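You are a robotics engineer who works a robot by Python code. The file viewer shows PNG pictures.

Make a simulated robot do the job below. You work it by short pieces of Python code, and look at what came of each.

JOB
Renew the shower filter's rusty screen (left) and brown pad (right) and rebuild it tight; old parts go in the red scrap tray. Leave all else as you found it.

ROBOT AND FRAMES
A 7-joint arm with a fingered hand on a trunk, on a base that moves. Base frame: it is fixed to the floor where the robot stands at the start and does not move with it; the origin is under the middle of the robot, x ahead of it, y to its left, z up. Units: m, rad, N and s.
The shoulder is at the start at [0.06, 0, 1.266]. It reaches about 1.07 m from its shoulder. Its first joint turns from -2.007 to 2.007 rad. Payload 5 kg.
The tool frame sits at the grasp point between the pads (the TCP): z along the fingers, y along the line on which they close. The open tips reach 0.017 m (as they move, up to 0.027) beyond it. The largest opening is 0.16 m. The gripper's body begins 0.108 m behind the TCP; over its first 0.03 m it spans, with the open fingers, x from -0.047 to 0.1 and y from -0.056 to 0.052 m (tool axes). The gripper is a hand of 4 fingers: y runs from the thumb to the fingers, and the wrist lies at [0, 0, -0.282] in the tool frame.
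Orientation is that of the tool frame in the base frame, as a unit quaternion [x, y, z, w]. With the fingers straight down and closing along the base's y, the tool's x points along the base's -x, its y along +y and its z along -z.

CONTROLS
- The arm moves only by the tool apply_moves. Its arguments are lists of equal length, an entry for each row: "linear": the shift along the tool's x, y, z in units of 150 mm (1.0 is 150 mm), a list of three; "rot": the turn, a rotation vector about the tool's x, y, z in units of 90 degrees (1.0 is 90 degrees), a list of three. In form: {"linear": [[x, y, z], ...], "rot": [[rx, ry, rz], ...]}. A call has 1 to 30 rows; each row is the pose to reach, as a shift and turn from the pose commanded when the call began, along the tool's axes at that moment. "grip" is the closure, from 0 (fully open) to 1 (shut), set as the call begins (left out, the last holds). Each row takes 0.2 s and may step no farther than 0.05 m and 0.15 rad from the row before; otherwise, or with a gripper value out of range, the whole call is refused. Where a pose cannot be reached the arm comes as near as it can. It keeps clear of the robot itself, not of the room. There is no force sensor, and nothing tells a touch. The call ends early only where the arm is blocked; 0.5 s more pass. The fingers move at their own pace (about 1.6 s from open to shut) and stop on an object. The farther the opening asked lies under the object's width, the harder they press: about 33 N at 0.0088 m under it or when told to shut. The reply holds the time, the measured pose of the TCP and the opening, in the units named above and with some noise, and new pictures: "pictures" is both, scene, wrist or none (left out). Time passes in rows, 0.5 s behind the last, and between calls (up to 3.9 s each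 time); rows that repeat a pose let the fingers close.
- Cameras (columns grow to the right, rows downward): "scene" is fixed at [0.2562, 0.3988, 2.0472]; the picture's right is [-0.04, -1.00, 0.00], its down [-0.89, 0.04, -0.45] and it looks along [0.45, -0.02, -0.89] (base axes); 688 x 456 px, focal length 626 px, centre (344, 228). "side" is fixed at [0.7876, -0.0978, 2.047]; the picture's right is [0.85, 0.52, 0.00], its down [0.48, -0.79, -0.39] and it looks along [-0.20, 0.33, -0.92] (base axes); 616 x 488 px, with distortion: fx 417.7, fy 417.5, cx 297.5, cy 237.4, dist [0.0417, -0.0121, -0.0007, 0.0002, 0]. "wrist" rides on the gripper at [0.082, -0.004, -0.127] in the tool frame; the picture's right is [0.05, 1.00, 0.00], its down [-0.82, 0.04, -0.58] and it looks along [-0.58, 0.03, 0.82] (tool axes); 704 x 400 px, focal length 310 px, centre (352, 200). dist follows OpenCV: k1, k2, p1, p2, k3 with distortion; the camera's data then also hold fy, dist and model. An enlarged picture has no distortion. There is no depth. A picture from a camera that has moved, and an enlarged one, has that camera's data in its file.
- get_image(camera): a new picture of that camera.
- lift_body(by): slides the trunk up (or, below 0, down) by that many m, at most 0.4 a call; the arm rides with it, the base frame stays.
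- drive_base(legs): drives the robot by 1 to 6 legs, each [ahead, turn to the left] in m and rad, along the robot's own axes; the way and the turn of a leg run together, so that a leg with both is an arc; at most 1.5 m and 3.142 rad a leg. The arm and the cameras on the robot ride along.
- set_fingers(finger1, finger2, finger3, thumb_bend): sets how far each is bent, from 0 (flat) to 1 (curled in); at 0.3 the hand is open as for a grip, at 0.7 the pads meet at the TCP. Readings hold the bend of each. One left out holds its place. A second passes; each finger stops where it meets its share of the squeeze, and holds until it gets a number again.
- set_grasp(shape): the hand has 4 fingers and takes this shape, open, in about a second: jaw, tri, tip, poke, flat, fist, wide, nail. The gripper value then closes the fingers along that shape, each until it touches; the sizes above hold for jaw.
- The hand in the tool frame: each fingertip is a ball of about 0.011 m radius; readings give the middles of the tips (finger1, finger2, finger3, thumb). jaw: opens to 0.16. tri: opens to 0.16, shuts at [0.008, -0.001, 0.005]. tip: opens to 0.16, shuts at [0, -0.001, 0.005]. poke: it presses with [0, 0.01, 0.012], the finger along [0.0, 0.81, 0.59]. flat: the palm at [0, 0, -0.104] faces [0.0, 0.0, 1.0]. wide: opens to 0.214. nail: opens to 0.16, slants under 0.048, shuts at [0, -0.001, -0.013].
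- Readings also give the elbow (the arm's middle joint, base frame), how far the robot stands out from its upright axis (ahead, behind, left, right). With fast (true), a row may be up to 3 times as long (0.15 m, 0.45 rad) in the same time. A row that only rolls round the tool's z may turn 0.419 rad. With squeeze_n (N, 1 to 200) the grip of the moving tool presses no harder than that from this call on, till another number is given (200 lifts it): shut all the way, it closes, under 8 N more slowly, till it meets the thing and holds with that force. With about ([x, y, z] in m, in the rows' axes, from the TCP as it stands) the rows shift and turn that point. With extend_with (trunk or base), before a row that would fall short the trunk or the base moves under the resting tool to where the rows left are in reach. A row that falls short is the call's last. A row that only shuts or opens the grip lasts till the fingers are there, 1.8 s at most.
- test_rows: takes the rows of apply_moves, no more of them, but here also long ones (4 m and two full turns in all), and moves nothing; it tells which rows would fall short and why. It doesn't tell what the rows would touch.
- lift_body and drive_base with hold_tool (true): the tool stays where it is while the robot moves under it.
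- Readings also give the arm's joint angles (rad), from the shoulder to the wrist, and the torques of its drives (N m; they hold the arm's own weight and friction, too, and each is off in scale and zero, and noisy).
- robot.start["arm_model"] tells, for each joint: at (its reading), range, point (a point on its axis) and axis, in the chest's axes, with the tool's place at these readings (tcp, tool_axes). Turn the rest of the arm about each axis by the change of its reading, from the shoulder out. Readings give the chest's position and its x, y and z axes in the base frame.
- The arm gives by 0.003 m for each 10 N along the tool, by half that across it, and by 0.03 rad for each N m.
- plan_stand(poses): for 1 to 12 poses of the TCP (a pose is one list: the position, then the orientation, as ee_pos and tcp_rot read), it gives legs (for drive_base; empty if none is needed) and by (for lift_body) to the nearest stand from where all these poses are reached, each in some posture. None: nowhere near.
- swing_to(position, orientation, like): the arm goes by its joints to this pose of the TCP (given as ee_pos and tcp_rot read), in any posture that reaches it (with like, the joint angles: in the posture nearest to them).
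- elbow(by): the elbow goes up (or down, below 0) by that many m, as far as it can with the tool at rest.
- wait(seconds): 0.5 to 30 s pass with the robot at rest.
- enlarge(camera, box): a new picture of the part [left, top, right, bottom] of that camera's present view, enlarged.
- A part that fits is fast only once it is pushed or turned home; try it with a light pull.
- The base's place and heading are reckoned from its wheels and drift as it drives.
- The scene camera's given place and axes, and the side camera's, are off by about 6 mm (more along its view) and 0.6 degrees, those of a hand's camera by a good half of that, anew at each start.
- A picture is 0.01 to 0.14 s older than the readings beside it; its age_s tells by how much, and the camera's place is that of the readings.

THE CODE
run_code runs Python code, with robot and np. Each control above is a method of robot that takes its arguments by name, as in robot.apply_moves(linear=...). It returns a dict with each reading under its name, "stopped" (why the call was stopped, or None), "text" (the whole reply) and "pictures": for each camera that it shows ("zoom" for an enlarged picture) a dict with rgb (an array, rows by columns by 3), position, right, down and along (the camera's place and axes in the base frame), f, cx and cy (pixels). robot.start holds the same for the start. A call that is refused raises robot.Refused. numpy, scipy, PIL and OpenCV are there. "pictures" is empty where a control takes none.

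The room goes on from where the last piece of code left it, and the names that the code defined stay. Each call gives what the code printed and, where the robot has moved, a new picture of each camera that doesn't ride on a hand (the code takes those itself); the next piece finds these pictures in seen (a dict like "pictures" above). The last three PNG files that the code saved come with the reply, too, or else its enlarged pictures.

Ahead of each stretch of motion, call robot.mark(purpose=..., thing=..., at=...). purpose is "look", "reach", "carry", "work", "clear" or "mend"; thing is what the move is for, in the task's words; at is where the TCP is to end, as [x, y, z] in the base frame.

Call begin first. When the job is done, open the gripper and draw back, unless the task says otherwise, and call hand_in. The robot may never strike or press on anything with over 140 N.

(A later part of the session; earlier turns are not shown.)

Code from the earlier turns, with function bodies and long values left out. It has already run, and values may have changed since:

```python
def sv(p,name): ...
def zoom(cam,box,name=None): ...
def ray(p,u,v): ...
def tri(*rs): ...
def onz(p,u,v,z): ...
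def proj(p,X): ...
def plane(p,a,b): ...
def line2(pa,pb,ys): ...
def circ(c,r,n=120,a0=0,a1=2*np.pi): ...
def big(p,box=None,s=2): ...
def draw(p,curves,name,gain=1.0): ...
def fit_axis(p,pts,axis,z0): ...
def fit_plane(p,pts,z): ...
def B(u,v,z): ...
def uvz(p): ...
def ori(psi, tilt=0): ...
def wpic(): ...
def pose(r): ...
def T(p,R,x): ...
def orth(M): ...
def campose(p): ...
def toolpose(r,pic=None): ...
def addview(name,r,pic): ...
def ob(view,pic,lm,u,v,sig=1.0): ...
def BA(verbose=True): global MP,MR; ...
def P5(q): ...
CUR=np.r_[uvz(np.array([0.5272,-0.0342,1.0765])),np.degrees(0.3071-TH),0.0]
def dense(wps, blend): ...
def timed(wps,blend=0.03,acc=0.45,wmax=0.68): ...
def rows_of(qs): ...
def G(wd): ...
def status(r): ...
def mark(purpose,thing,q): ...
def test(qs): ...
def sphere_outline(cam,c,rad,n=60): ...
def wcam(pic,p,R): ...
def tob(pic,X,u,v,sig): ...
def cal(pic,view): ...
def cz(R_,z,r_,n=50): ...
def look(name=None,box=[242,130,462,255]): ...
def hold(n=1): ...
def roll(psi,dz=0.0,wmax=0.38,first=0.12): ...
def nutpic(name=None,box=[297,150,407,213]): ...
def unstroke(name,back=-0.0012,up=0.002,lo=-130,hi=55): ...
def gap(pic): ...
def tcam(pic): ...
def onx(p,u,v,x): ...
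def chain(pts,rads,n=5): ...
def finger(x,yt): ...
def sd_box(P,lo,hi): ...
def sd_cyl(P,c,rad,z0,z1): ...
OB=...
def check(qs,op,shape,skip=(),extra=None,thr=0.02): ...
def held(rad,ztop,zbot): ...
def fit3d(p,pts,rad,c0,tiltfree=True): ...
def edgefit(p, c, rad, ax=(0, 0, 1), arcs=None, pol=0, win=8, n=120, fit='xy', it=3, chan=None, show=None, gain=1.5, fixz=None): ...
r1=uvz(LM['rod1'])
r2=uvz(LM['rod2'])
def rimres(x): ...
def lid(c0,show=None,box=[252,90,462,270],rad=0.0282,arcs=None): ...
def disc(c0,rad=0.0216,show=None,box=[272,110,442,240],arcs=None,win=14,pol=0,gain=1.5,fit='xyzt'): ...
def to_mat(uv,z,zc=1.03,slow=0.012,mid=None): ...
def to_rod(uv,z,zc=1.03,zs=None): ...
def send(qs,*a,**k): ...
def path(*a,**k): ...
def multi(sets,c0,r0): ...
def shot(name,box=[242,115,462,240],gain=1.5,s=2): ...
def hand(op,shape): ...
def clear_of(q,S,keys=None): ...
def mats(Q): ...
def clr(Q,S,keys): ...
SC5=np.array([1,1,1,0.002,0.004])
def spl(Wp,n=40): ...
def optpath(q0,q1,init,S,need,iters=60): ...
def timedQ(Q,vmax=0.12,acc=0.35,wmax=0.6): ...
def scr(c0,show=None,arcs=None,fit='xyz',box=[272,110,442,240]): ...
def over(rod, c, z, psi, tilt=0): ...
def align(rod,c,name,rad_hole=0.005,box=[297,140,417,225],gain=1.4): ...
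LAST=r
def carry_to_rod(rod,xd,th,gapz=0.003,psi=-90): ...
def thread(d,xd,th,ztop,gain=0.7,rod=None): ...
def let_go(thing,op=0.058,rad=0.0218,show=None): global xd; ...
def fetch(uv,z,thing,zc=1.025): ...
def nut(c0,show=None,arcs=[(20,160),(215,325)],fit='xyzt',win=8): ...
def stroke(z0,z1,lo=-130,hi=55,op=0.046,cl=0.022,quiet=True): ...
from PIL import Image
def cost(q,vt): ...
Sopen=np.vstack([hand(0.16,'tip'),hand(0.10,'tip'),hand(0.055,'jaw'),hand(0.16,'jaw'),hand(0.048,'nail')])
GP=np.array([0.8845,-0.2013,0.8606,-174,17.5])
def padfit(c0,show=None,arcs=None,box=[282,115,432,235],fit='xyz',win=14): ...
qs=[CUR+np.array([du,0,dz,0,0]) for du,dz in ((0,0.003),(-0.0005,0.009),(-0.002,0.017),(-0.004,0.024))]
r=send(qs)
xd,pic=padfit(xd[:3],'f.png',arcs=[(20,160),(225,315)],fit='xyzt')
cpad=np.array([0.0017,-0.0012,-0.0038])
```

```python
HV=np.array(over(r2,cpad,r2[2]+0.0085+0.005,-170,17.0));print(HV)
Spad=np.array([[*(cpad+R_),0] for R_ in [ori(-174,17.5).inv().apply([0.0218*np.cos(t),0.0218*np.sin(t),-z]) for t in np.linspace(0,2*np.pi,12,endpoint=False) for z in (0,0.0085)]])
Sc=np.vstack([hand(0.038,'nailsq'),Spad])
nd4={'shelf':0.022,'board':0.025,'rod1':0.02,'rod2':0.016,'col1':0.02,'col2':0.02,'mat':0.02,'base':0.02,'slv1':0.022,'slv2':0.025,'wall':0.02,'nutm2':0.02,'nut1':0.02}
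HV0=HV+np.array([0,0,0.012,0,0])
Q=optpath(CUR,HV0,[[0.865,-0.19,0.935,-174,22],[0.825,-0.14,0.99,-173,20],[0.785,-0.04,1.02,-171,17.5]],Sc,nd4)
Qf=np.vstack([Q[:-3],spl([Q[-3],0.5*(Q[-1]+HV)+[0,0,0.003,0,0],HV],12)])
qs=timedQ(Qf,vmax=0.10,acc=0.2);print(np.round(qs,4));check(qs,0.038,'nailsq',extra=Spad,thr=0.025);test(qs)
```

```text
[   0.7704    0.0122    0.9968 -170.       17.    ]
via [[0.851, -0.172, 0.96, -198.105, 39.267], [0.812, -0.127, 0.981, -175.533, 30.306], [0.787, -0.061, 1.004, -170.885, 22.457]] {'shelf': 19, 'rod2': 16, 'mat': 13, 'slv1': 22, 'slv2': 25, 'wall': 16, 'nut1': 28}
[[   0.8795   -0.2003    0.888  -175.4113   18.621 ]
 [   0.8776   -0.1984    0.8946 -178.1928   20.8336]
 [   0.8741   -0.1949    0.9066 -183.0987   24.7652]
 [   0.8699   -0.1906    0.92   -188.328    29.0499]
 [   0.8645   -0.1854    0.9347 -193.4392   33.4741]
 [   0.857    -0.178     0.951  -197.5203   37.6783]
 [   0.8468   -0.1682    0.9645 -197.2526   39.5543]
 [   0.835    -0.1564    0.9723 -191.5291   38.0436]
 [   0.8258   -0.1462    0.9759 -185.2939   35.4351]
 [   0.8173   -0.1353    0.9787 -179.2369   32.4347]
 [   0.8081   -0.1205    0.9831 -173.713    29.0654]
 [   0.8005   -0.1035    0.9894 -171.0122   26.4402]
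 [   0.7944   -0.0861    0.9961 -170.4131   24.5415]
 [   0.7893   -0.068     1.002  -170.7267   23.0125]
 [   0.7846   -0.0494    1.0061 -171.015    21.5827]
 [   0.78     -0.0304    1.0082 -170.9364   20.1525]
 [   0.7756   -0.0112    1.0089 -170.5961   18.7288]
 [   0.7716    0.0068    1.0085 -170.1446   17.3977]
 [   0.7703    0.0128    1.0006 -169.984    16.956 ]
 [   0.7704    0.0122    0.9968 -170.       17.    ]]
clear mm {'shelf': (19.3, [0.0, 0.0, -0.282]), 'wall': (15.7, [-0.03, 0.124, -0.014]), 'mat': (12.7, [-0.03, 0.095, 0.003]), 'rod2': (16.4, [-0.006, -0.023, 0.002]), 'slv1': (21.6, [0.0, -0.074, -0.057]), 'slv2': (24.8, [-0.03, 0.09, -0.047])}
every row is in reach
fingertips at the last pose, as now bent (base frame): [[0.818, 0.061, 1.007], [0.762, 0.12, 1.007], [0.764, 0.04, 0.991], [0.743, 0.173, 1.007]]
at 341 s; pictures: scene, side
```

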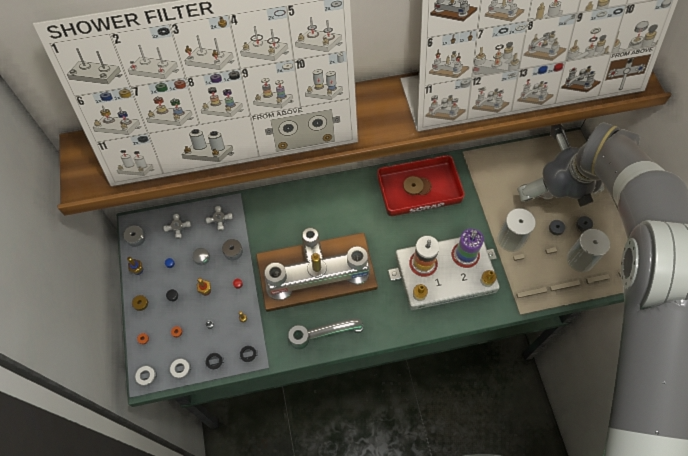

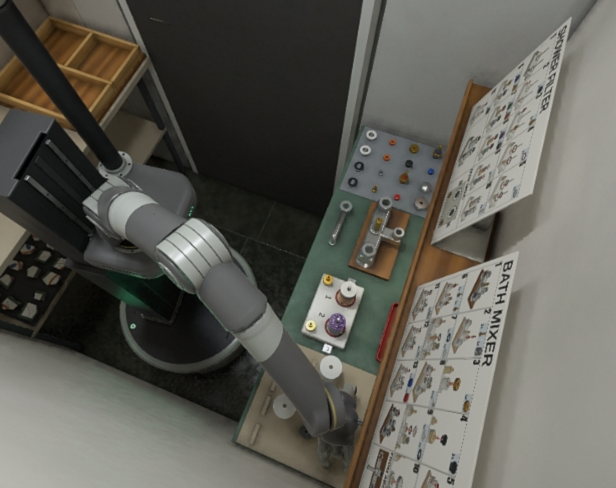

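```python
SC5_old=SC5.copy();SC5=np.array([1,1,1,0.006,0.006])
nd4.update(slv1=0.016,slv2=0.018,shelf=0.02,wall=0.016)
Q=optpath(CUR,HV0,[[0.855,-0.203,0.93,-174,20],[0.805,-0.195,0.96,-173,20],[0.785,-0.13,1.0,-172,18.5],[0.775,-0.05,1.018,-171,17.5]],Sc,nd4)
SC5=SC5_old
Qf=np.vstack([Q[:-3],spl([Q[-3],0.5*(Q[-1]+HV)+[0,0,0.003,0,0],HV],12)])
qs=timedQ(Qf,vmax=0.10,acc=0.2);print(np.round(qs,4));check(qs,0.038,'nailsq',extra=Spad,thr=0.025)
```

```text
via [[0.842, -0.201, 0.93, -176.429, 17.543], [0.801, -0.193, 0.954, -176.254, 18.229], [0.791, -0.131, 0.982, -174.324, 17.837], [0.781, -0.059, 1.003, -172.21, 17.445]] {'shelf': 19, 'rod2': 16, 'mat': 13, 'slv1': 16, 'slv2': 27, 'wall': 16}
[[   0.8783   -0.2012    0.8878 -174.1856   17.4873]
 [   0.872    -0.2009    0.8969 -174.7216   17.4534]
 [   0.8611   -0.2007    0.9113 -175.5322   17.428 ]
 [   0.8478   -0.2009    0.9253 -176.2424   17.4868]
 [   0.8321   -0.2019    0.9365 -176.6319   17.6979]
 [   0.815    -0.201     0.9454 -176.6293   18.0126]
 [   0.8009   -0.1921    0.9544 -176.2299   18.2317]
 [   0.7952   -0.176     0.9633 -175.6823   18.1949]
 [   0.7931   -0.1585    0.9711 -175.1418   18.0636]
 [   0.792    -0.1406    0.9784 -174.6098   17.9134]
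 [   0.7907   -0.1226    0.9852 -174.0799   17.7777]
 [   0.7886   -0.1044    0.9916 -173.5471   17.6681]
 [   0.7858   -0.0861    0.9972 -173.0068   17.5752]
 [   0.7828   -0.0676    1.0017 -172.4542   17.486 ]
 [   0.7797   -0.0488    1.0049 -171.8853   17.387 ]
 [   0.7767   -0.0297    1.0069 -171.3026   17.2744]
 [   0.7738   -0.0107    1.008  -170.7116   17.1523]
 [   0.7712    0.0071    1.008  -170.1584   17.0341]
 [   0.7703    0.0129    1.0004 -169.978    16.9953]
 [   0.7704    0.0122    0.9968 -170.       17.    ]]
clear mm {'shelf': (19.3, [0.0, 0.0, -0.282]), 'wall': (15.7, [-0.03, 0.124, -0.014]), 'mat': (12.7, [-0.03, 0.095, 0.003]), 'rod2': (15.8, [0.005, -0.022, 0.005]), 'slv1': (15.3, [0.0, -0.053, -0.018])}
at 341 s; pictures: none, as the robot has not moved
```

```python
qs=qs[:-3]+[np.array([0.7716,0.0035,1.0075,-170.2,17.05]),np.array([0.7706,0.0105,1.0045,-170,17]),np.array([0.7704,0.0122,0.9995,-170,17]),HV]
r=send(qs);print(r['fingertips'])
xd,pic=padfit(cpad,'f.png',arcs=[(25,60),(120,155),(225,315)])
p,R=toolpose(LAST,pic);rt=R.inv().apply(B(*r2)-p);print('rod top in tool',rt,'pad top - rod top',np.round((uvz(T(p,R,xd[:3]))-r2)*1000,1))
pic=zoom('wrist',[322,160,388,206]);Image.fromarray(np.clip(pic['rgb']*1.6,0,255).astype(np.uint8)).save('z.png')
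sv(wpic(),'w.png')
```

```text
t 345.7 uvz [0.7702 0.0127 0.9963] err mm [-0.2  0.5 -0.5] rot err mrad [ 2. -0.  3.] w 0.0323 stop None
   j [-0.021, 0.377, -0.22, 1.977, 0.04, 0.588, 1.051] tq [0.18, -22.21, -1.5, -10.68, 0.1, -0.65, -0.13] elbow [0.382 0.048 1.509] tips [-0.0002, 0.0254, -0.011] [-0.0001, -0.0309, -0.0129]
[[0.0302, 0.1003, 0.0018], [-0.0002, 0.0254, -0.011], [-0.0302, 0.1016, 0.0011], [-0.0001, -0.0309, -0.0129]]
pad in tool [ 0.0028 -0.0011 -0.0048  0.0216  0.      0.    ] 1.04 uvz [0.7709 0.015  1.0009] tcp [0.7699 0.0135 0.9955]
rod top in tool [-0.0016 -0.0005  0.0081] pad top - rod top [ 0.3  1.3 13.5]
at 346 s; pictures: scene, side, f.png, z.png, w.png
```

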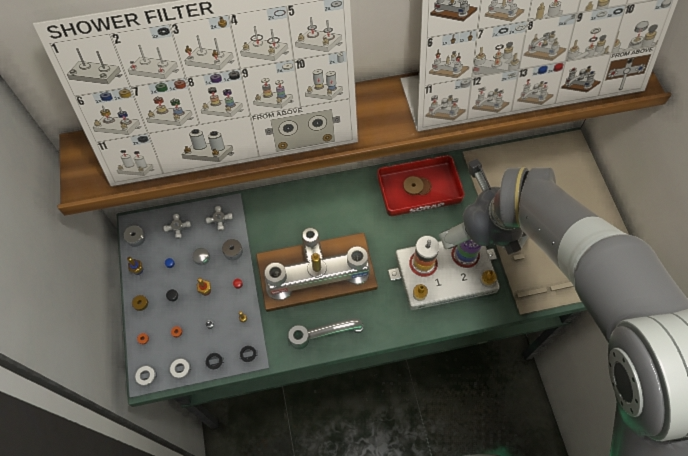

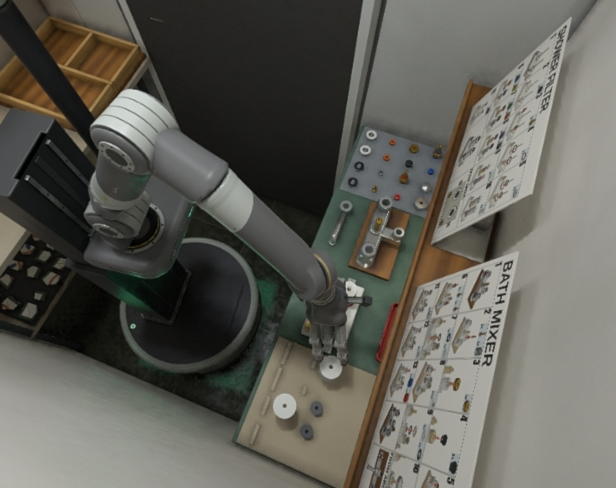

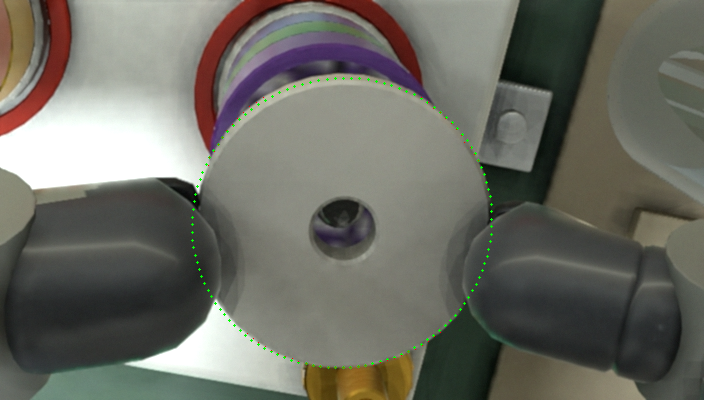

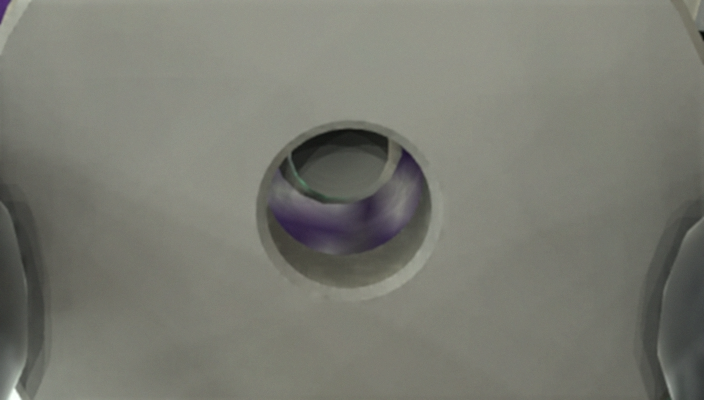

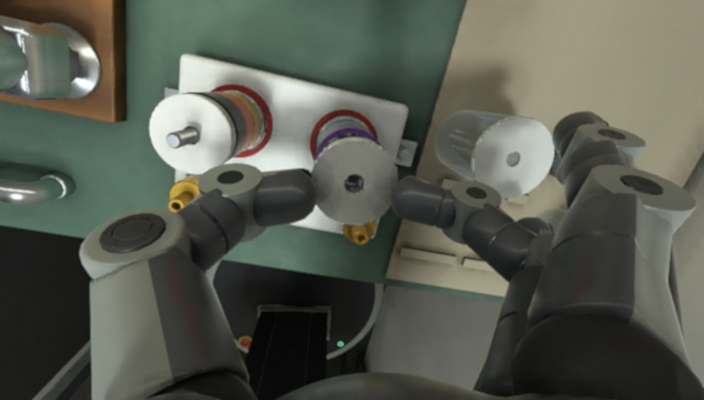

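```python
tc=tcam(pic);ax=R.inv().apply([0,0,-1.])
# hole top (outer chamfer edge), hole bottom edge, rod top
def onplane(px,c):
    d=tc['right']*(px[0]-tc['cx'])/tc['f']+tc['down']*(px[1]-tc['cy'])/tc['f']+tc['along'];s=((c-tc['position'])@ax)/(d@ax);return tc['position']+s*d
top=np.array([0.002,-0.001,-0.0035])
ct=onplane((349.5,211),top);print('hole top',ct,'r',np.linalg.norm(onplane((443,211),top)-onplane((256,211),top))/2)
bot=ct+ax*0.0085
xb,e=edgefit(tc,bot,0.0050,ax=ax,fit='xy',win=16,arcs=[(210,330)],show='f.png',gain=1.6);print('bottom',xb,e,'offset',np.round(uvz(R.apply(xb[:3]-ct))*1000,1))
xr,e=edgefit(tc,onplane((345,152),rt),0.0035,ax=ax,fit='xyr',win=12,arcs=[(175,359)],show='g.png',gain=1.6)
cr=onplane(proj(tc,xr[:3]),rt);print('rod',xr,e,'rod - hole top',np.round(uvz(R.apply(cr-ct))*1000,1),'rod vs expected',np.round(uvz(R.apply(cr-rt))*1000,1))
```

```text
hole top [ 0.0018 -0.0009 -0.0036] r 0.0052310805004592694
bottom [-0.0008 -0.0011  0.0046  0.005   0.      0.    ] 0.7944931285598199 offset [-0.1 -0.2 -8.5]
rod [-0.0015 -0.0009  0.0081  0.0032  0.      0.    ] 1.0768282995438008 rod - hole top [  0.3  -0.5 -12. ] rod vs expected [-0.   0.4 -0. ]
at 346 s; pictures: f.png, g.png
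```

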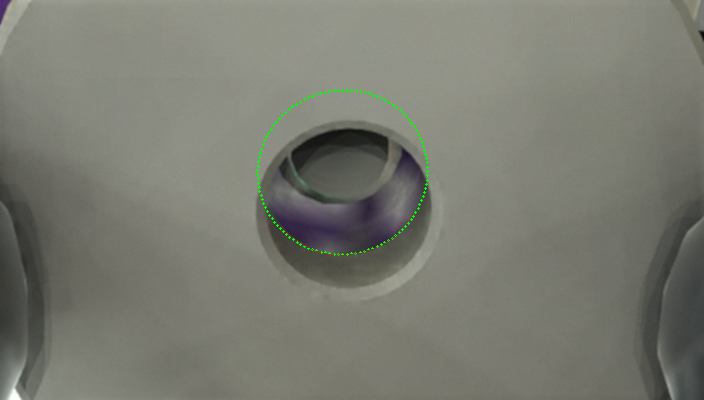

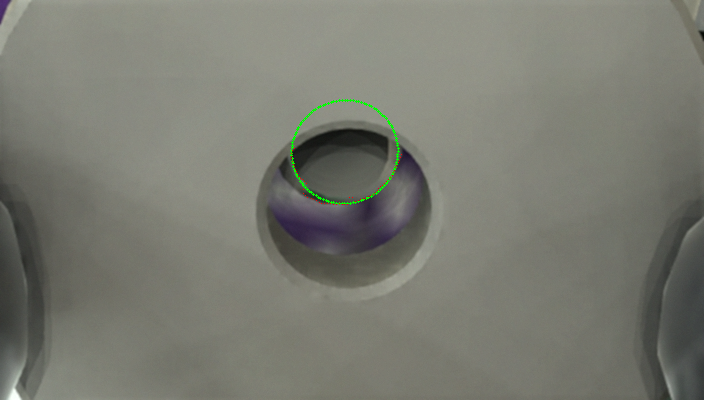

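```python
uv=CUR[:2]+np.array([0.0003,-0.0004])
qs=path(([*uv,CUR[2]-0.0015,-170,17],0.015,0.0005),([*uv,CUR[2]-0.012,-170,17],0.022,0.001),([*uv,0.970,-170,17],0.045,0.001),([*uv,0.9637,-170,17],0.025))
check(qs,0.038,'nailsq');r=send(qs);print(r['fingertips'])
xd,pic=padfit(ct,'f.png',arcs=[(25,60),(120,155),(225,315)])
sv(wpic(),'w.png');zoom('side',[310,280,390,350],'s.png')
```

```text
clear mm {'rod1': (16.3, [0.0, -0.064, -0.038]), 'rod2': (8.1, [0.0, -0.028, -0.014]), 'col1': (6.8, [0.0, -0.053, -0.018]), 'col2': (3.4, [0.0, -0.028, -0.014]), 'slv1': (6.5, [-0.03, 0.095, 0.003])}
t 347.2 uvz [0.7705 0.0114 0.9632] err mm [-0.2 -0.4 -0.5] rot err mrad [ 2. -0.  3.] w 0.0323 stop None
   j [0.002, 0.435, -0.195, 1.995, 0.094, 0.501, 1.044] tq [-0.53, -22.34, -2.1, -9.89, 0.1, -0.52, -0.02] elbow [0.401 0.046 1.5  ] tips [0.0001, 0.0271, -0.0115] [0.0002, -0.031, -0.0135]
[[0.0302, 0.1003, 0.0018], [0.0001, 0.0271, -0.0115], [-0.0302, 0.1016, 0.0011], [0.0002, -0.031, -0.0135]]
pad in tool [ 0.0029 -0.001  -0.0051  0.0216  0.      0.    ] 0.76 uvz [0.7713 0.0148 0.9684] tcp [0.7702 0.0133 0.9628]
at 347 s; pictures: scene, side, f.png, w.png, s.png
```

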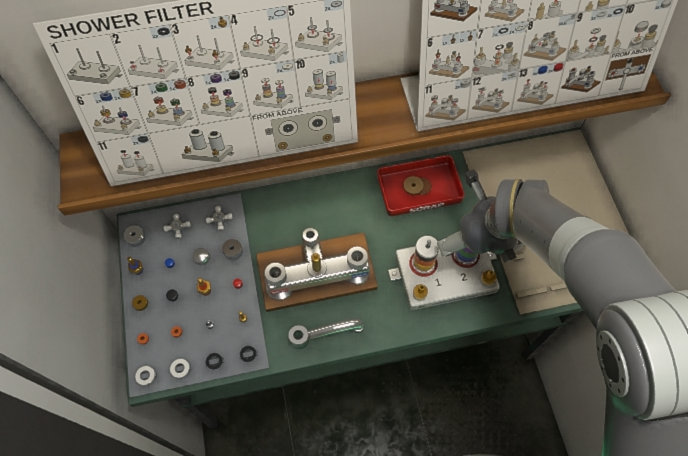

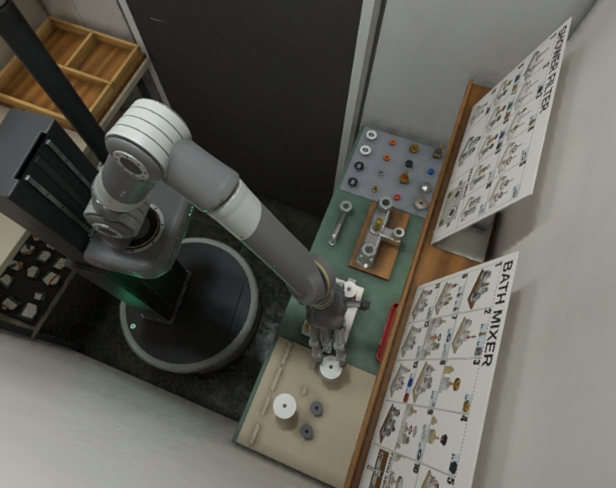

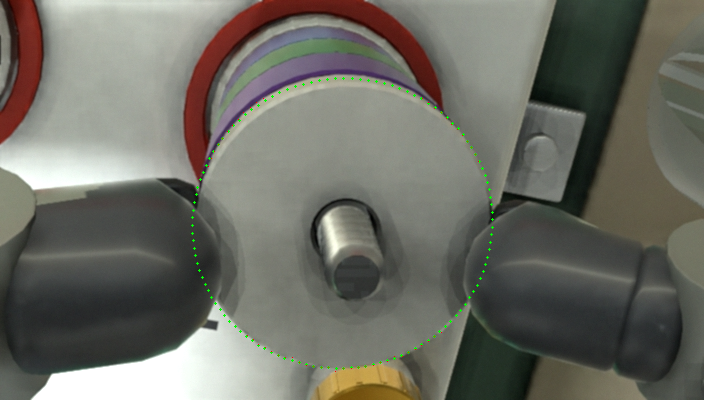

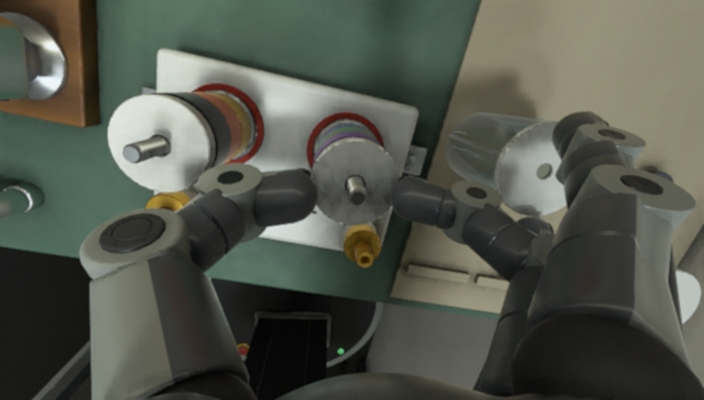

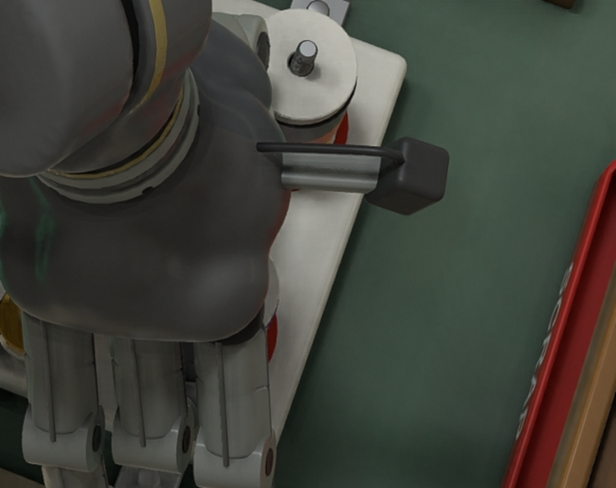

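```python
mark('clear','new white pad',[CUR[0],CUR[1],1.005])
r=send(hold(2),grip=G(0.045));print(r['fingertips'])
xd,pic=padfit(ct,'f.png',arcs=[(25,60),(120,155),(225,315)])
OB['col2']=('c',r2,0.0228,0.88,0.966)
Sx=hand(0.046,'nail')
A0=np.array([0.7938,-0.097,0.972,-90,0])
nd5={'shelf':0.022,'board':0.025,'rod1':0.016,'rod2':0.014,'col1':0.02,'col2':0.02,'slv1':0.02,'slv2':0.025,'wall':0.02}
Q=optpath(CUR,A0,[[0.769,0.008,0.998,-165,16],[0.775,-0.025,1.008,-135,11],[0.788,-0.075,0.995,-105,4]],Sx,nd5)
qs=timedQ(Q,vmax=0.13,acc=0.3);print(np.round(qs,4));check(qs,0.046,'nail',thr=0.025)
print({k:round(v*1000) for k,v in clear_of(A0,Sopen).items() if v<0.04})
```

```text
t 348.7 uvz [0.7706 0.0114 0.9634] err mm [-0.1 -0.4 -0.3] rot err mrad [ 2. -0.  3.] w 0.0468 stop None
   j [0.0, 0.433, -0.197, 1.995, 0.094, 0.501, 1.044] tq [0.01, -22.31, -1.99, -10.43, 0.04, -0.52, -0.07] elbow [0.401 0.046 1.5  ] tips [0.0001, 0.033, -0.011] [0.0004, -0.0348, -0.0138]
[[0.0302, 0.1247, -0.0143], [0.0001, 0.033, -0.011], [-0.03, 0.1241, -0.014], [0.0004, -0.0348, -0.0138]]
pad in tool [ 0.0027 -0.001  -0.0049  0.0216  0.      0.    ] 0.94 uvz [0.7713 0.0148 0.9684] tcp [0.7703 0.0133 0.963 ]
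via [[0.747, 0.005, 1.013, -159.75, 15.769], [0.78, -0.029, 0.999, -135.444, 10.957], [0.786, -0.074, 0.997, -105.513, 4.133]] {'rod1': 15, 'rod2': 12, 'col1': 4, 'col2': -2, 'slv1': 24}
[[   0.7675    0.0117    0.969  -169.4376   16.9631]
 [   0.7583    0.0114    0.9842 -167.655    16.8299]
 [   0.747     0.0085    1.0068 -163.1851   16.3073]
 [   0.7505    0.0008    1.0133 -156.4065   15.1815]
 [   0.7612   -0.0084    1.0091 -149.6557   13.8974]
 [   0.7717   -0.0181    1.0034 -142.9203   12.535 ]
 [   0.7797   -0.028     0.9991 -136.1961   11.1181]
 [   0.7842   -0.0379    0.9973 -129.4814    9.6566]
 [   0.7861   -0.0479    0.9972 -122.7746    8.1595]
 [   0.7865   -0.0579    0.9977 -116.0752    6.6298]
 [   0.7862   -0.0679    0.9978 -109.3843    5.0632]
 [   0.7863   -0.0779    0.9956 -102.7068    3.4406]
 [   0.7887   -0.0878    0.9873  -96.1055    1.7262]
 [   0.7923   -0.0947    0.9764  -91.5368    0.4443]
 [   0.7938   -0.097     0.972   -90.        0.    ]]
clear mm {'rod1': (14.9, [0.0, -0.066, -0.038]), 'rod2': (12.1, [0.0, -0.032, -0.014]), 'col1': (3.9, [0.0, -0.057, -0.018]), 'col2': (-2.3, [0.0, -0.032, -0.014]), 'slv1': (23.9, [-0.03, 0.124, -0.014])}
{'shelf': 32, 'slv1': 16}
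at 349 s; pictures: scene, side, f.png
```

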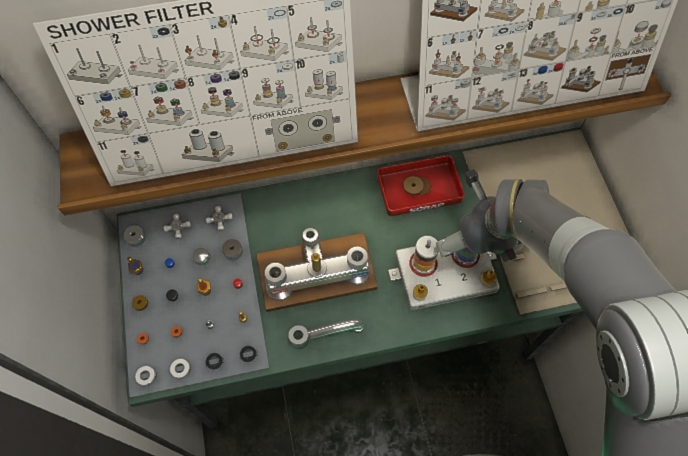

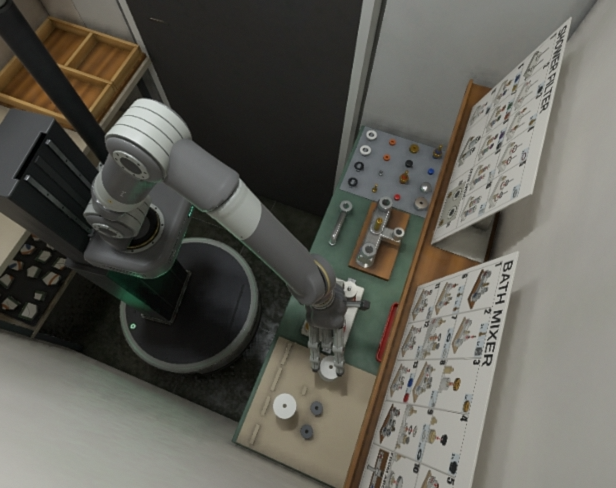

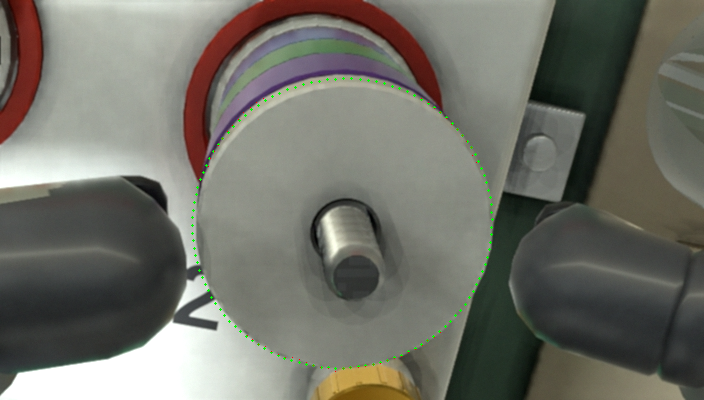

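```python
Q=spl([CUR,[0.7707,0.0115,0.982,-169.5,16.8],[0.7708,0.008,1.000,-162,15.5],[0.773,-0.012,1.008,-145,12.5],[0.779,-0.045,1.006,-124,8],[0.788,-0.078,0.994,-103,3.2],A0],80)
qs=timedQ(Q,vmax=0.13,acc=0.3);print(np.round(qs,4));check(qs,0.046,'nail',thr=0.03);test(qs)
```

```text
[[   0.7707    0.0117    0.9695 -170.2022   16.9923]
 [   0.7707    0.0114    0.9869 -168.495    16.6119]
 [   0.7708    0.0079    1.0001 -161.9072   15.4846]
 [   0.7714    0.0012    1.005  -155.2482   14.3649]
 [   0.7723   -0.007     1.0073 -148.6001   13.1826]
 [   0.7736   -0.0164    1.0083 -141.9713   11.8973]
 [   0.7753   -0.0266    1.0082 -135.3623   10.5126]
 [   0.7773   -0.0373    1.0072 -128.7667    9.0662]
 [   0.7797   -0.0479    1.0054 -122.1775    7.5902]
 [   0.7824   -0.0584    1.0028 -115.5912    6.1016]
 [   0.7853   -0.0688    0.999  -109.0084    4.5974]
 [   0.7883   -0.0789    0.9934 -102.432     3.0657]
 [   0.7912   -0.0885    0.9842  -95.9418    1.4965]
 [   0.7931   -0.0949    0.9753  -91.5052    0.3826]
 [   0.7938   -0.097     0.972   -90.        0.    ]]
clear mm {'rod1': (14.9, [0.0, -0.066, -0.038]), 'rod2': (11.9, [0.0, -0.032, -0.014]), 'col1': (3.9, [0.0, -0.057, -0.018]), 'col2': (-2.3, [0.0, -0.032, -0.014]), 'slv1': (23.9, [-0.03, 0.124, -0.014])}
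every row is in reach
fingertips at the last pose, as now bent (base frame): [[0.915, 0.092, 0.986], [0.831, 0.047, 0.982], [0.926, 0.033, 0.985], [0.764, 0.035, 0.985]]
at 349 s; pictures: scene, side
```

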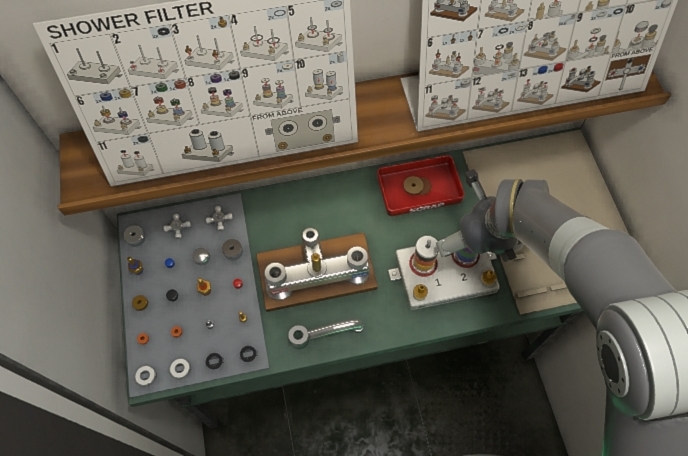

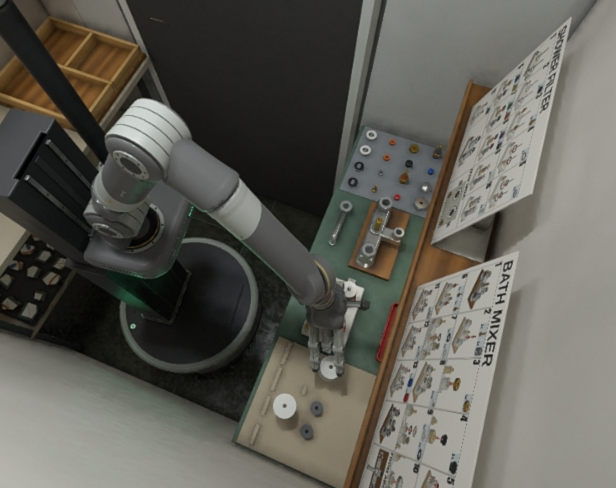

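```python
mark('reach','left sleeve',[0.7938,-0.097,0.9215])
r=send(qs)
r=robot.set_grasp(shape='jaw');LAST=r;print(r['stopped'],r['grip_width'],r['fingertips'])
xl,pic=lid(np.array([0,0,0.0295]),show='f.png',box=[272,70,442,210]);p,R=toolpose(LAST,pic);cl=uvz(T(p,R,xl[:3]));print(cl,uvz(p))
sv(wpic(),'w.png');zoom('scene',[390,215,510,315],'s.png')
```

```text
t 352.1 uvz [ 0.7914 -0.0992  0.971 ] err mm [-2.4 -2.2 -1. ] rot err mrad [ 4. -2. -4.] w 0.0466 stop None
   j [0.377, 0.639, 0.04, 1.567, -0.323, 1.096, -0.489] tq [-1.06, -29.02, -0.15, -10.98, 0.19, -0.12, 0.06] elbow [ 0.458 -0.032  1.454] tips [0.0001, 0.033, -0.011] [0.0004, -0.0348, -0.0138]
None 0.1589 [[0.0304, 0.0913, 0.0065], [-0.0001, 0.0896, 0.0069], [-0.0301, 0.0908, 0.0051], [-0.0004, -0.0886, 0.0052]]
lid in tool [ 0.0012  0.0017  0.0282  0.0282 -0.0186  0.0025] 0.27
[ 0.7944 -0.0962  0.9426] [ 0.7926 -0.0975  0.9708]
at 353 s; pictures: scene, side, f.png, w.png, s.png
```

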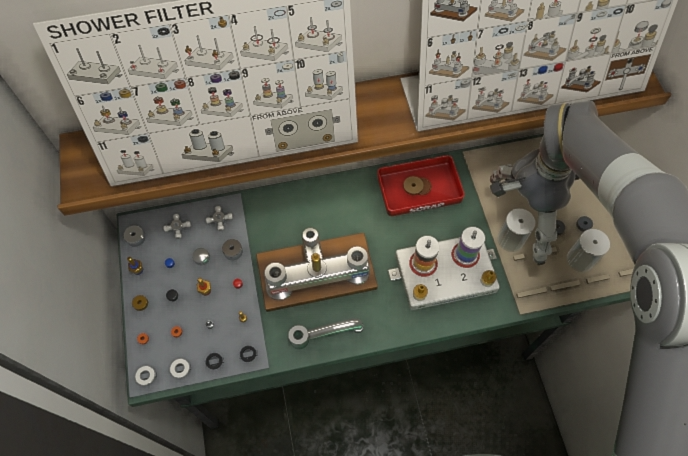

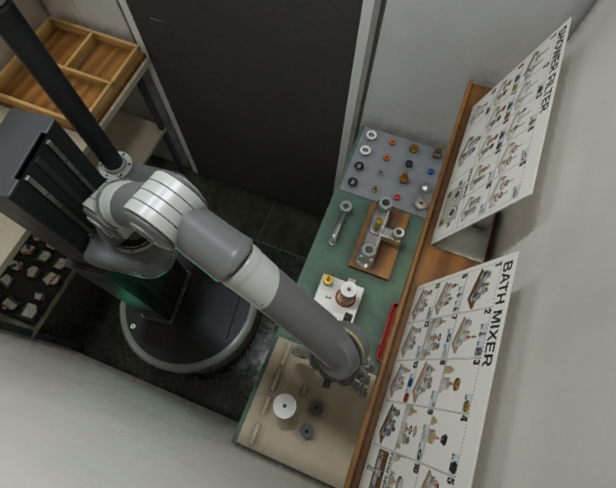

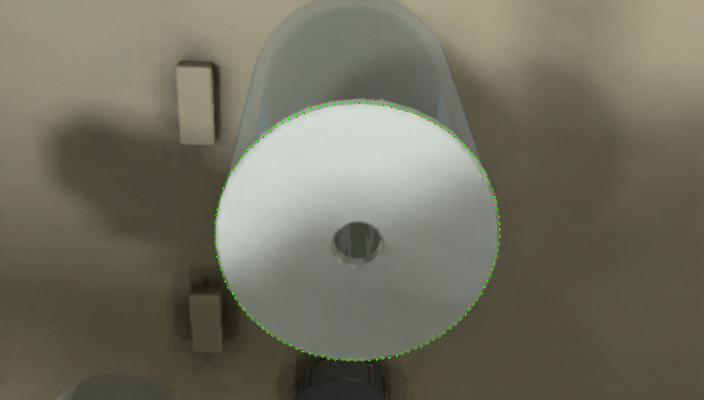

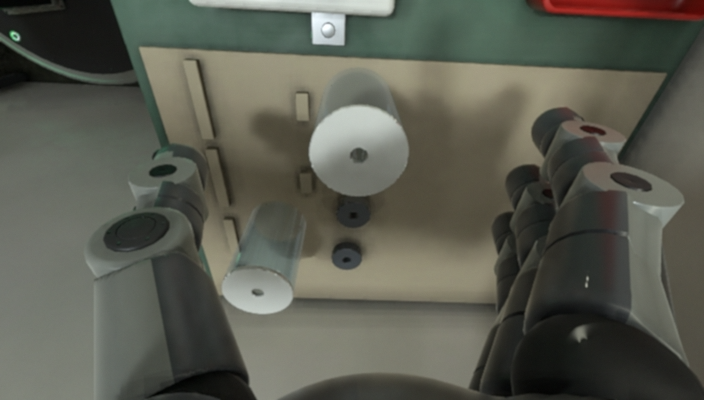

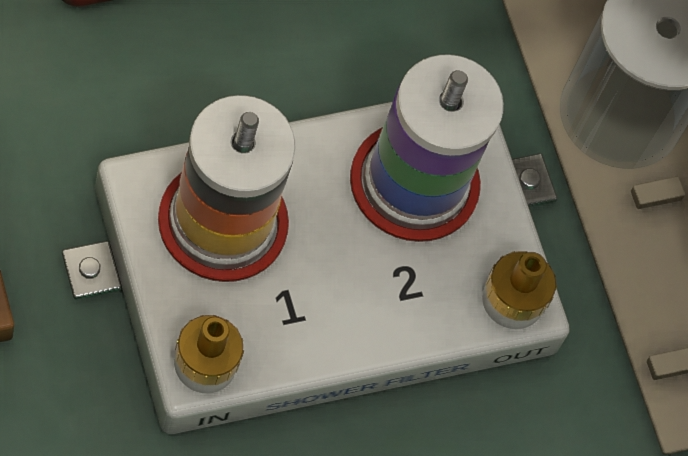

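```python
g=np.array([CUR[0]+0.0003,CUR[1]+0.0008,0.9230,-90,0])
qs=path((g+[0,0,0.012,0,0],0.06,0.001),(g,0.035),acc=0.25);print(len(qs));check(qs,0.074,'jaw',skip=('slv1',))
r=send(qs,grip=G(0.074),sq=8)
xl,pic=lid(np.array([0,0.0015,-0.0205]),show='f.png')
```

```text
6
clear mm {}
t 354.7 uvz [ 0.7952 -0.0971  0.9235] err mm [ 1.1 -0.9  0.5] rot err mrad [-0. -3. -4.] w 0.0819 stop None
   j [0.391, 0.709, 0.065, 1.581, -0.318, 0.995, -0.433] tq [-0.32, -29.44, -0.02, -10.51, 0.14, -0.11, -0.08] elbow [ 0.476 -0.039  1.431] tips [0.0004, 0.0479, 0.0059] [-0.0001, -0.0562, 0.0034]
lid in tool [ 0.0004  0.0002 -0.0185  0.0282 -0.0557 -0.001 ] 0.33
at 355 s; pictures: scene, side, f.png
```

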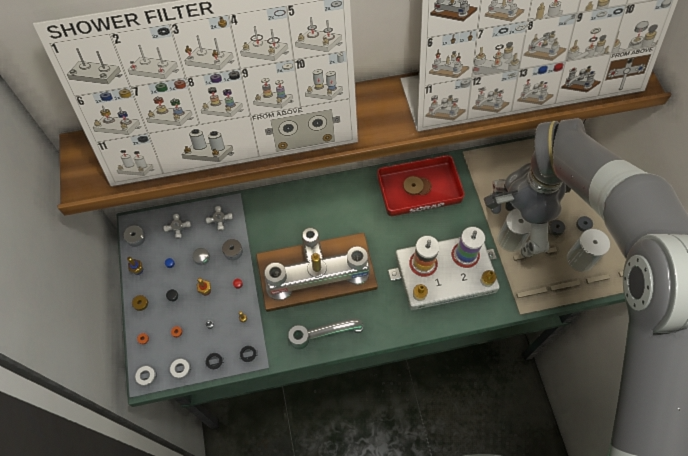

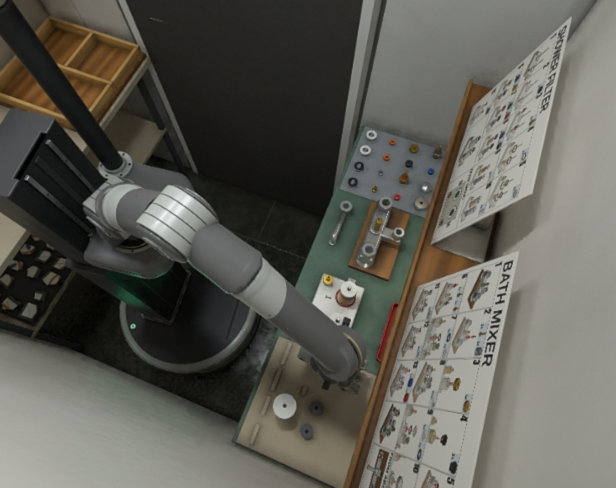

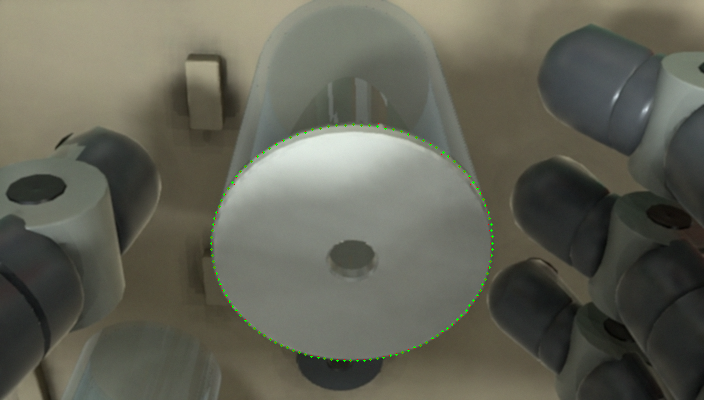

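```python
r=send(hold(2),grip=G(0.048),sq=8);print(r['fingertips'],r['bend'])
xl,pic=lid(xl[:3],show='f.png',arcs=[(25,155),(200,340)])
```

```text
t 356.6 uvz [ 0.7953 -0.0971  0.9237] err mm [ 1.2 -0.9  0.7] rot err mrad [-0. -3. -4.] w 0.0478 stop None
   j [0.391, 0.709, 0.065, 1.581, -0.318, 0.993, -0.435] tq [-0.48, -28.79, 0.2, -10.71, 0.05, -0.08, -0.05] elbow [ 0.475 -0.038  1.432] tips [-0.0007, 0.0373, 0.0074] [0.0009, -0.0362, 0.0038]
[[0.0303, 0.0312, 0.005], [-0.0007, 0.0373, 0.0074], [-0.0301, 0.03, 0.0062], [0.0009, -0.0362, 0.0038]] [0.6, 0.57, 0.6, 0.57]
lid in tool [ 0.0011  0.0017 -0.0198  0.0282 -0.0372 -0.0185] 0.25
at 357 s; pictures: scene, side, f.png
```

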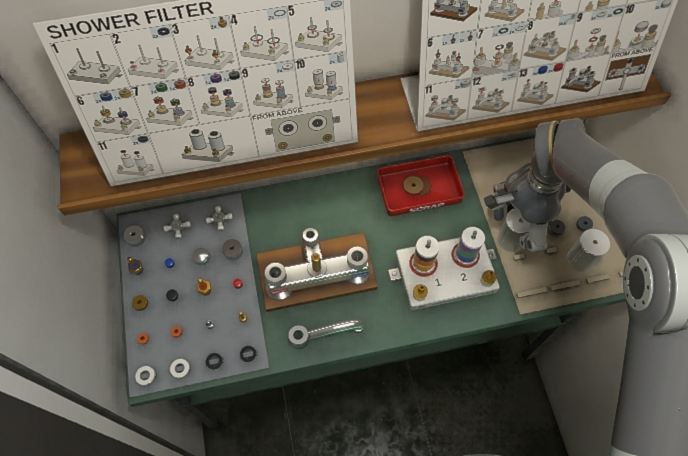

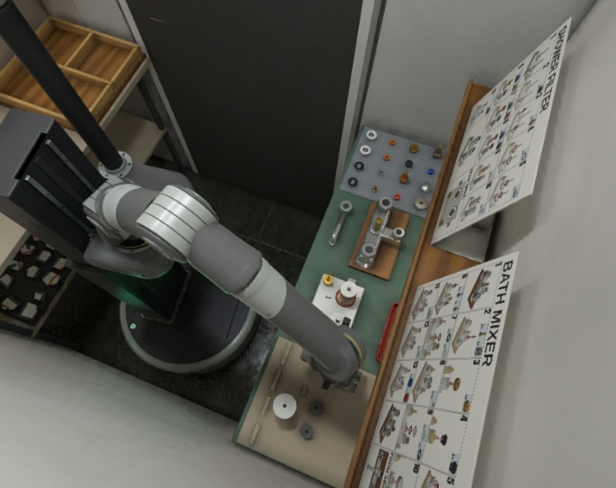

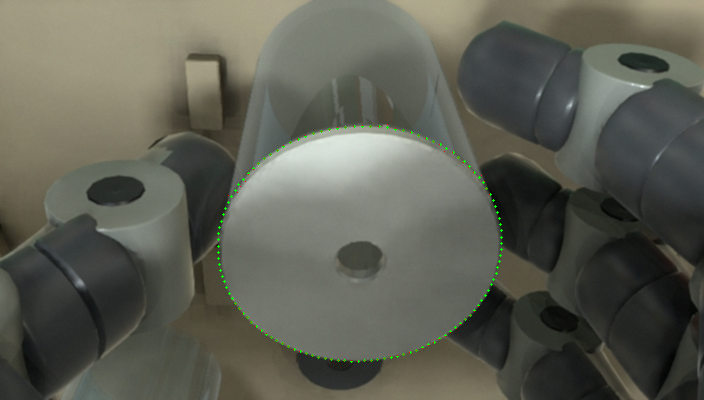

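```python
OB.pop('slv1',None)
Ssl=held(0.0285,-0.020,0.068)
def sleeve_carry(rod,z_end=1.043,du=0.0):
    hov=over(rod,np.array([0.0008,0.0008,0.0]),z_end,-90)
    sg=np.sign(CUR[0]-0.76)
    qs=path(([CUR[0],CUR[1],CUR[2]+0.012,-90,0],0.04,0.001),([CUR[0]-0.006*sg,CUR[1],1.0,-90,0],0.11,0.02),([CUR[0]-0.02*sg,CUR[1]+0.02,1.078,-90,0],0.13,0.04),([hov[0],hov[1],1.078,-90,0],0.14,0.014),(hov,0.06),acc=0.25)
    S=np.array([[x,y,z,0] for x,y,z,_ in Ssl]);check(qs,0.052,'jaw',extra=S,thr=0.025);return qs,hov
qs,hov=sleeve_carry(r1);print(len(qs),np.round(qs,3));test(qs)
```

```text
clear mm {'mat': (3.0, [0.028, 0.0, 0.068]), 'rod1': (22.7, [0.028, 0.0, 0.068]), 'rod2': (22.5, [0.028, 0.0, 0.068]), 'col1': (10.1, [0.025, 0.014, 0.068]), 'rs1': (10.1, [-0.0, -0.028, 0.068])}
18 [[  0.794  -0.096   0.928 -90.      0.   ]
 [  0.794  -0.096   0.936 -90.      0.   ]
 [  0.793  -0.096   0.95  -90.      0.   ]
 [  0.791  -0.096   0.971 -90.      0.   ]
 [  0.789  -0.096   0.992 -90.      0.   ]
 [  0.785  -0.092   1.015 -90.      0.   ]
 [  0.781  -0.086   1.039 -90.      0.   ]
 [  0.777  -0.075   1.062 -90.      0.   ]
 [  0.774  -0.054   1.076 -90.      0.   ]
 [  0.773  -0.027   1.078 -90.      0.   ]
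 [  0.772   0.      1.078 -90.      0.   ]
 [  0.772   0.028   1.078 -90.      0.   ]
 [  0.771   0.055   1.078 -90.      0.   ]
 [  0.77    0.082   1.078 -90.      0.   ]
 [  0.77    0.101   1.072 -90.      0.   ]
 [  0.77    0.103   1.059 -90.      0.   ]
 [  0.77    0.103   1.048 -90.      0.   ]
 [  0.77    0.103   1.043 -90.      0.   ]]
every row is in reach
fingertips at the last pose, as now bent (base frame): [[0.766, 0.269, 1.036], [0.777, 0.24, 1.035], [0.775, 0.209, 1.036], [0.704, 0.228, 1.038]]
at 357 s; pictures: scene, side
```

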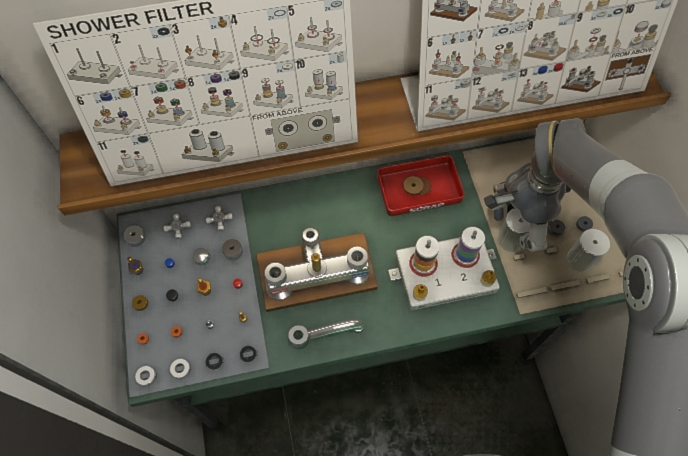

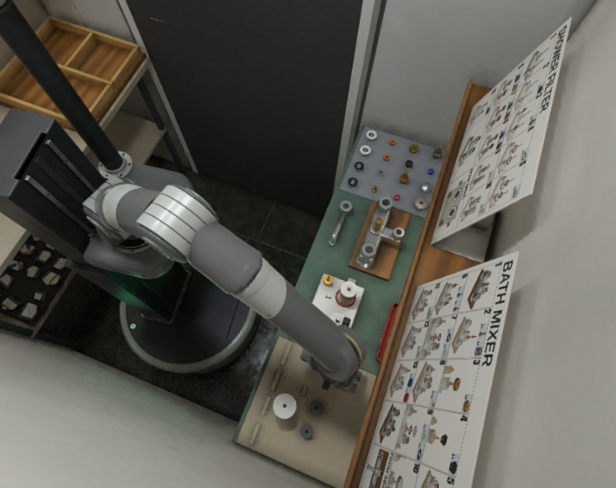

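```python
mark('carry','left sleeve',[r1[0],r1[1],0.952])
x0=xl.copy()
r=send(qs[:3],quiet=True)
xl,pic=lid(xl[:3],show='f.png',arcs=[(25,155),(200,340)])
if abs(xl[2]-x0[2])<0.002:
    qs,hov=(path(([0.789,-0.096,1.0,-90,0],0.11,0.02),([0.775,-0.076,1.078,-90,0],0.13,0.04),([hov[0],hov[1],1.078,-90,0],0.14,0.014),(hov,0.06),acc=0.25),hov)
    r=send(qs);print(r['fingertips'])
    xl,pic=lid(xl[:3],show='f.png',arcs=[(25,155),(200,340)])
    shot('z.png',box=[282,70,432,200],gain=1.3);zoom('scene',[390,195,470,285],'s.png')
```

```text
lid in tool [ 0.0009  0.0006 -0.0188  0.0282 -0.0347 -0.0077] 0.31
t 361.2 uvz [0.769  0.1027 1.0419] err mm [-0.6 -0.2 -1.1] rot err mrad [-0. -3. -4.] w 0.0483 stop None
   j [0.094, 0.476, 0.117, 1.635, -0.393, 1.211, -0.154] tq [0.06, -26.45, 0.15, -11.98, 0.16, -0.07, -0.11] elbow [0.413 0.042 1.491] tips [-0.0007, 0.0373, 0.0074] [0.0001, -0.0372, 0.0031]
[[0.0297, 0.0332, 0.0056], [-0.0007, 0.0373, 0.0074], [-0.0298, 0.032, 0.0061], [0.0001, -0.0372, 0.0031]]
lid in tool [ 0.0005  0.0007 -0.0193  0.0282  0.014  -0.0144] 0.23
at 361 s; pictures: scene, side, f.png, z.png, s.png
```

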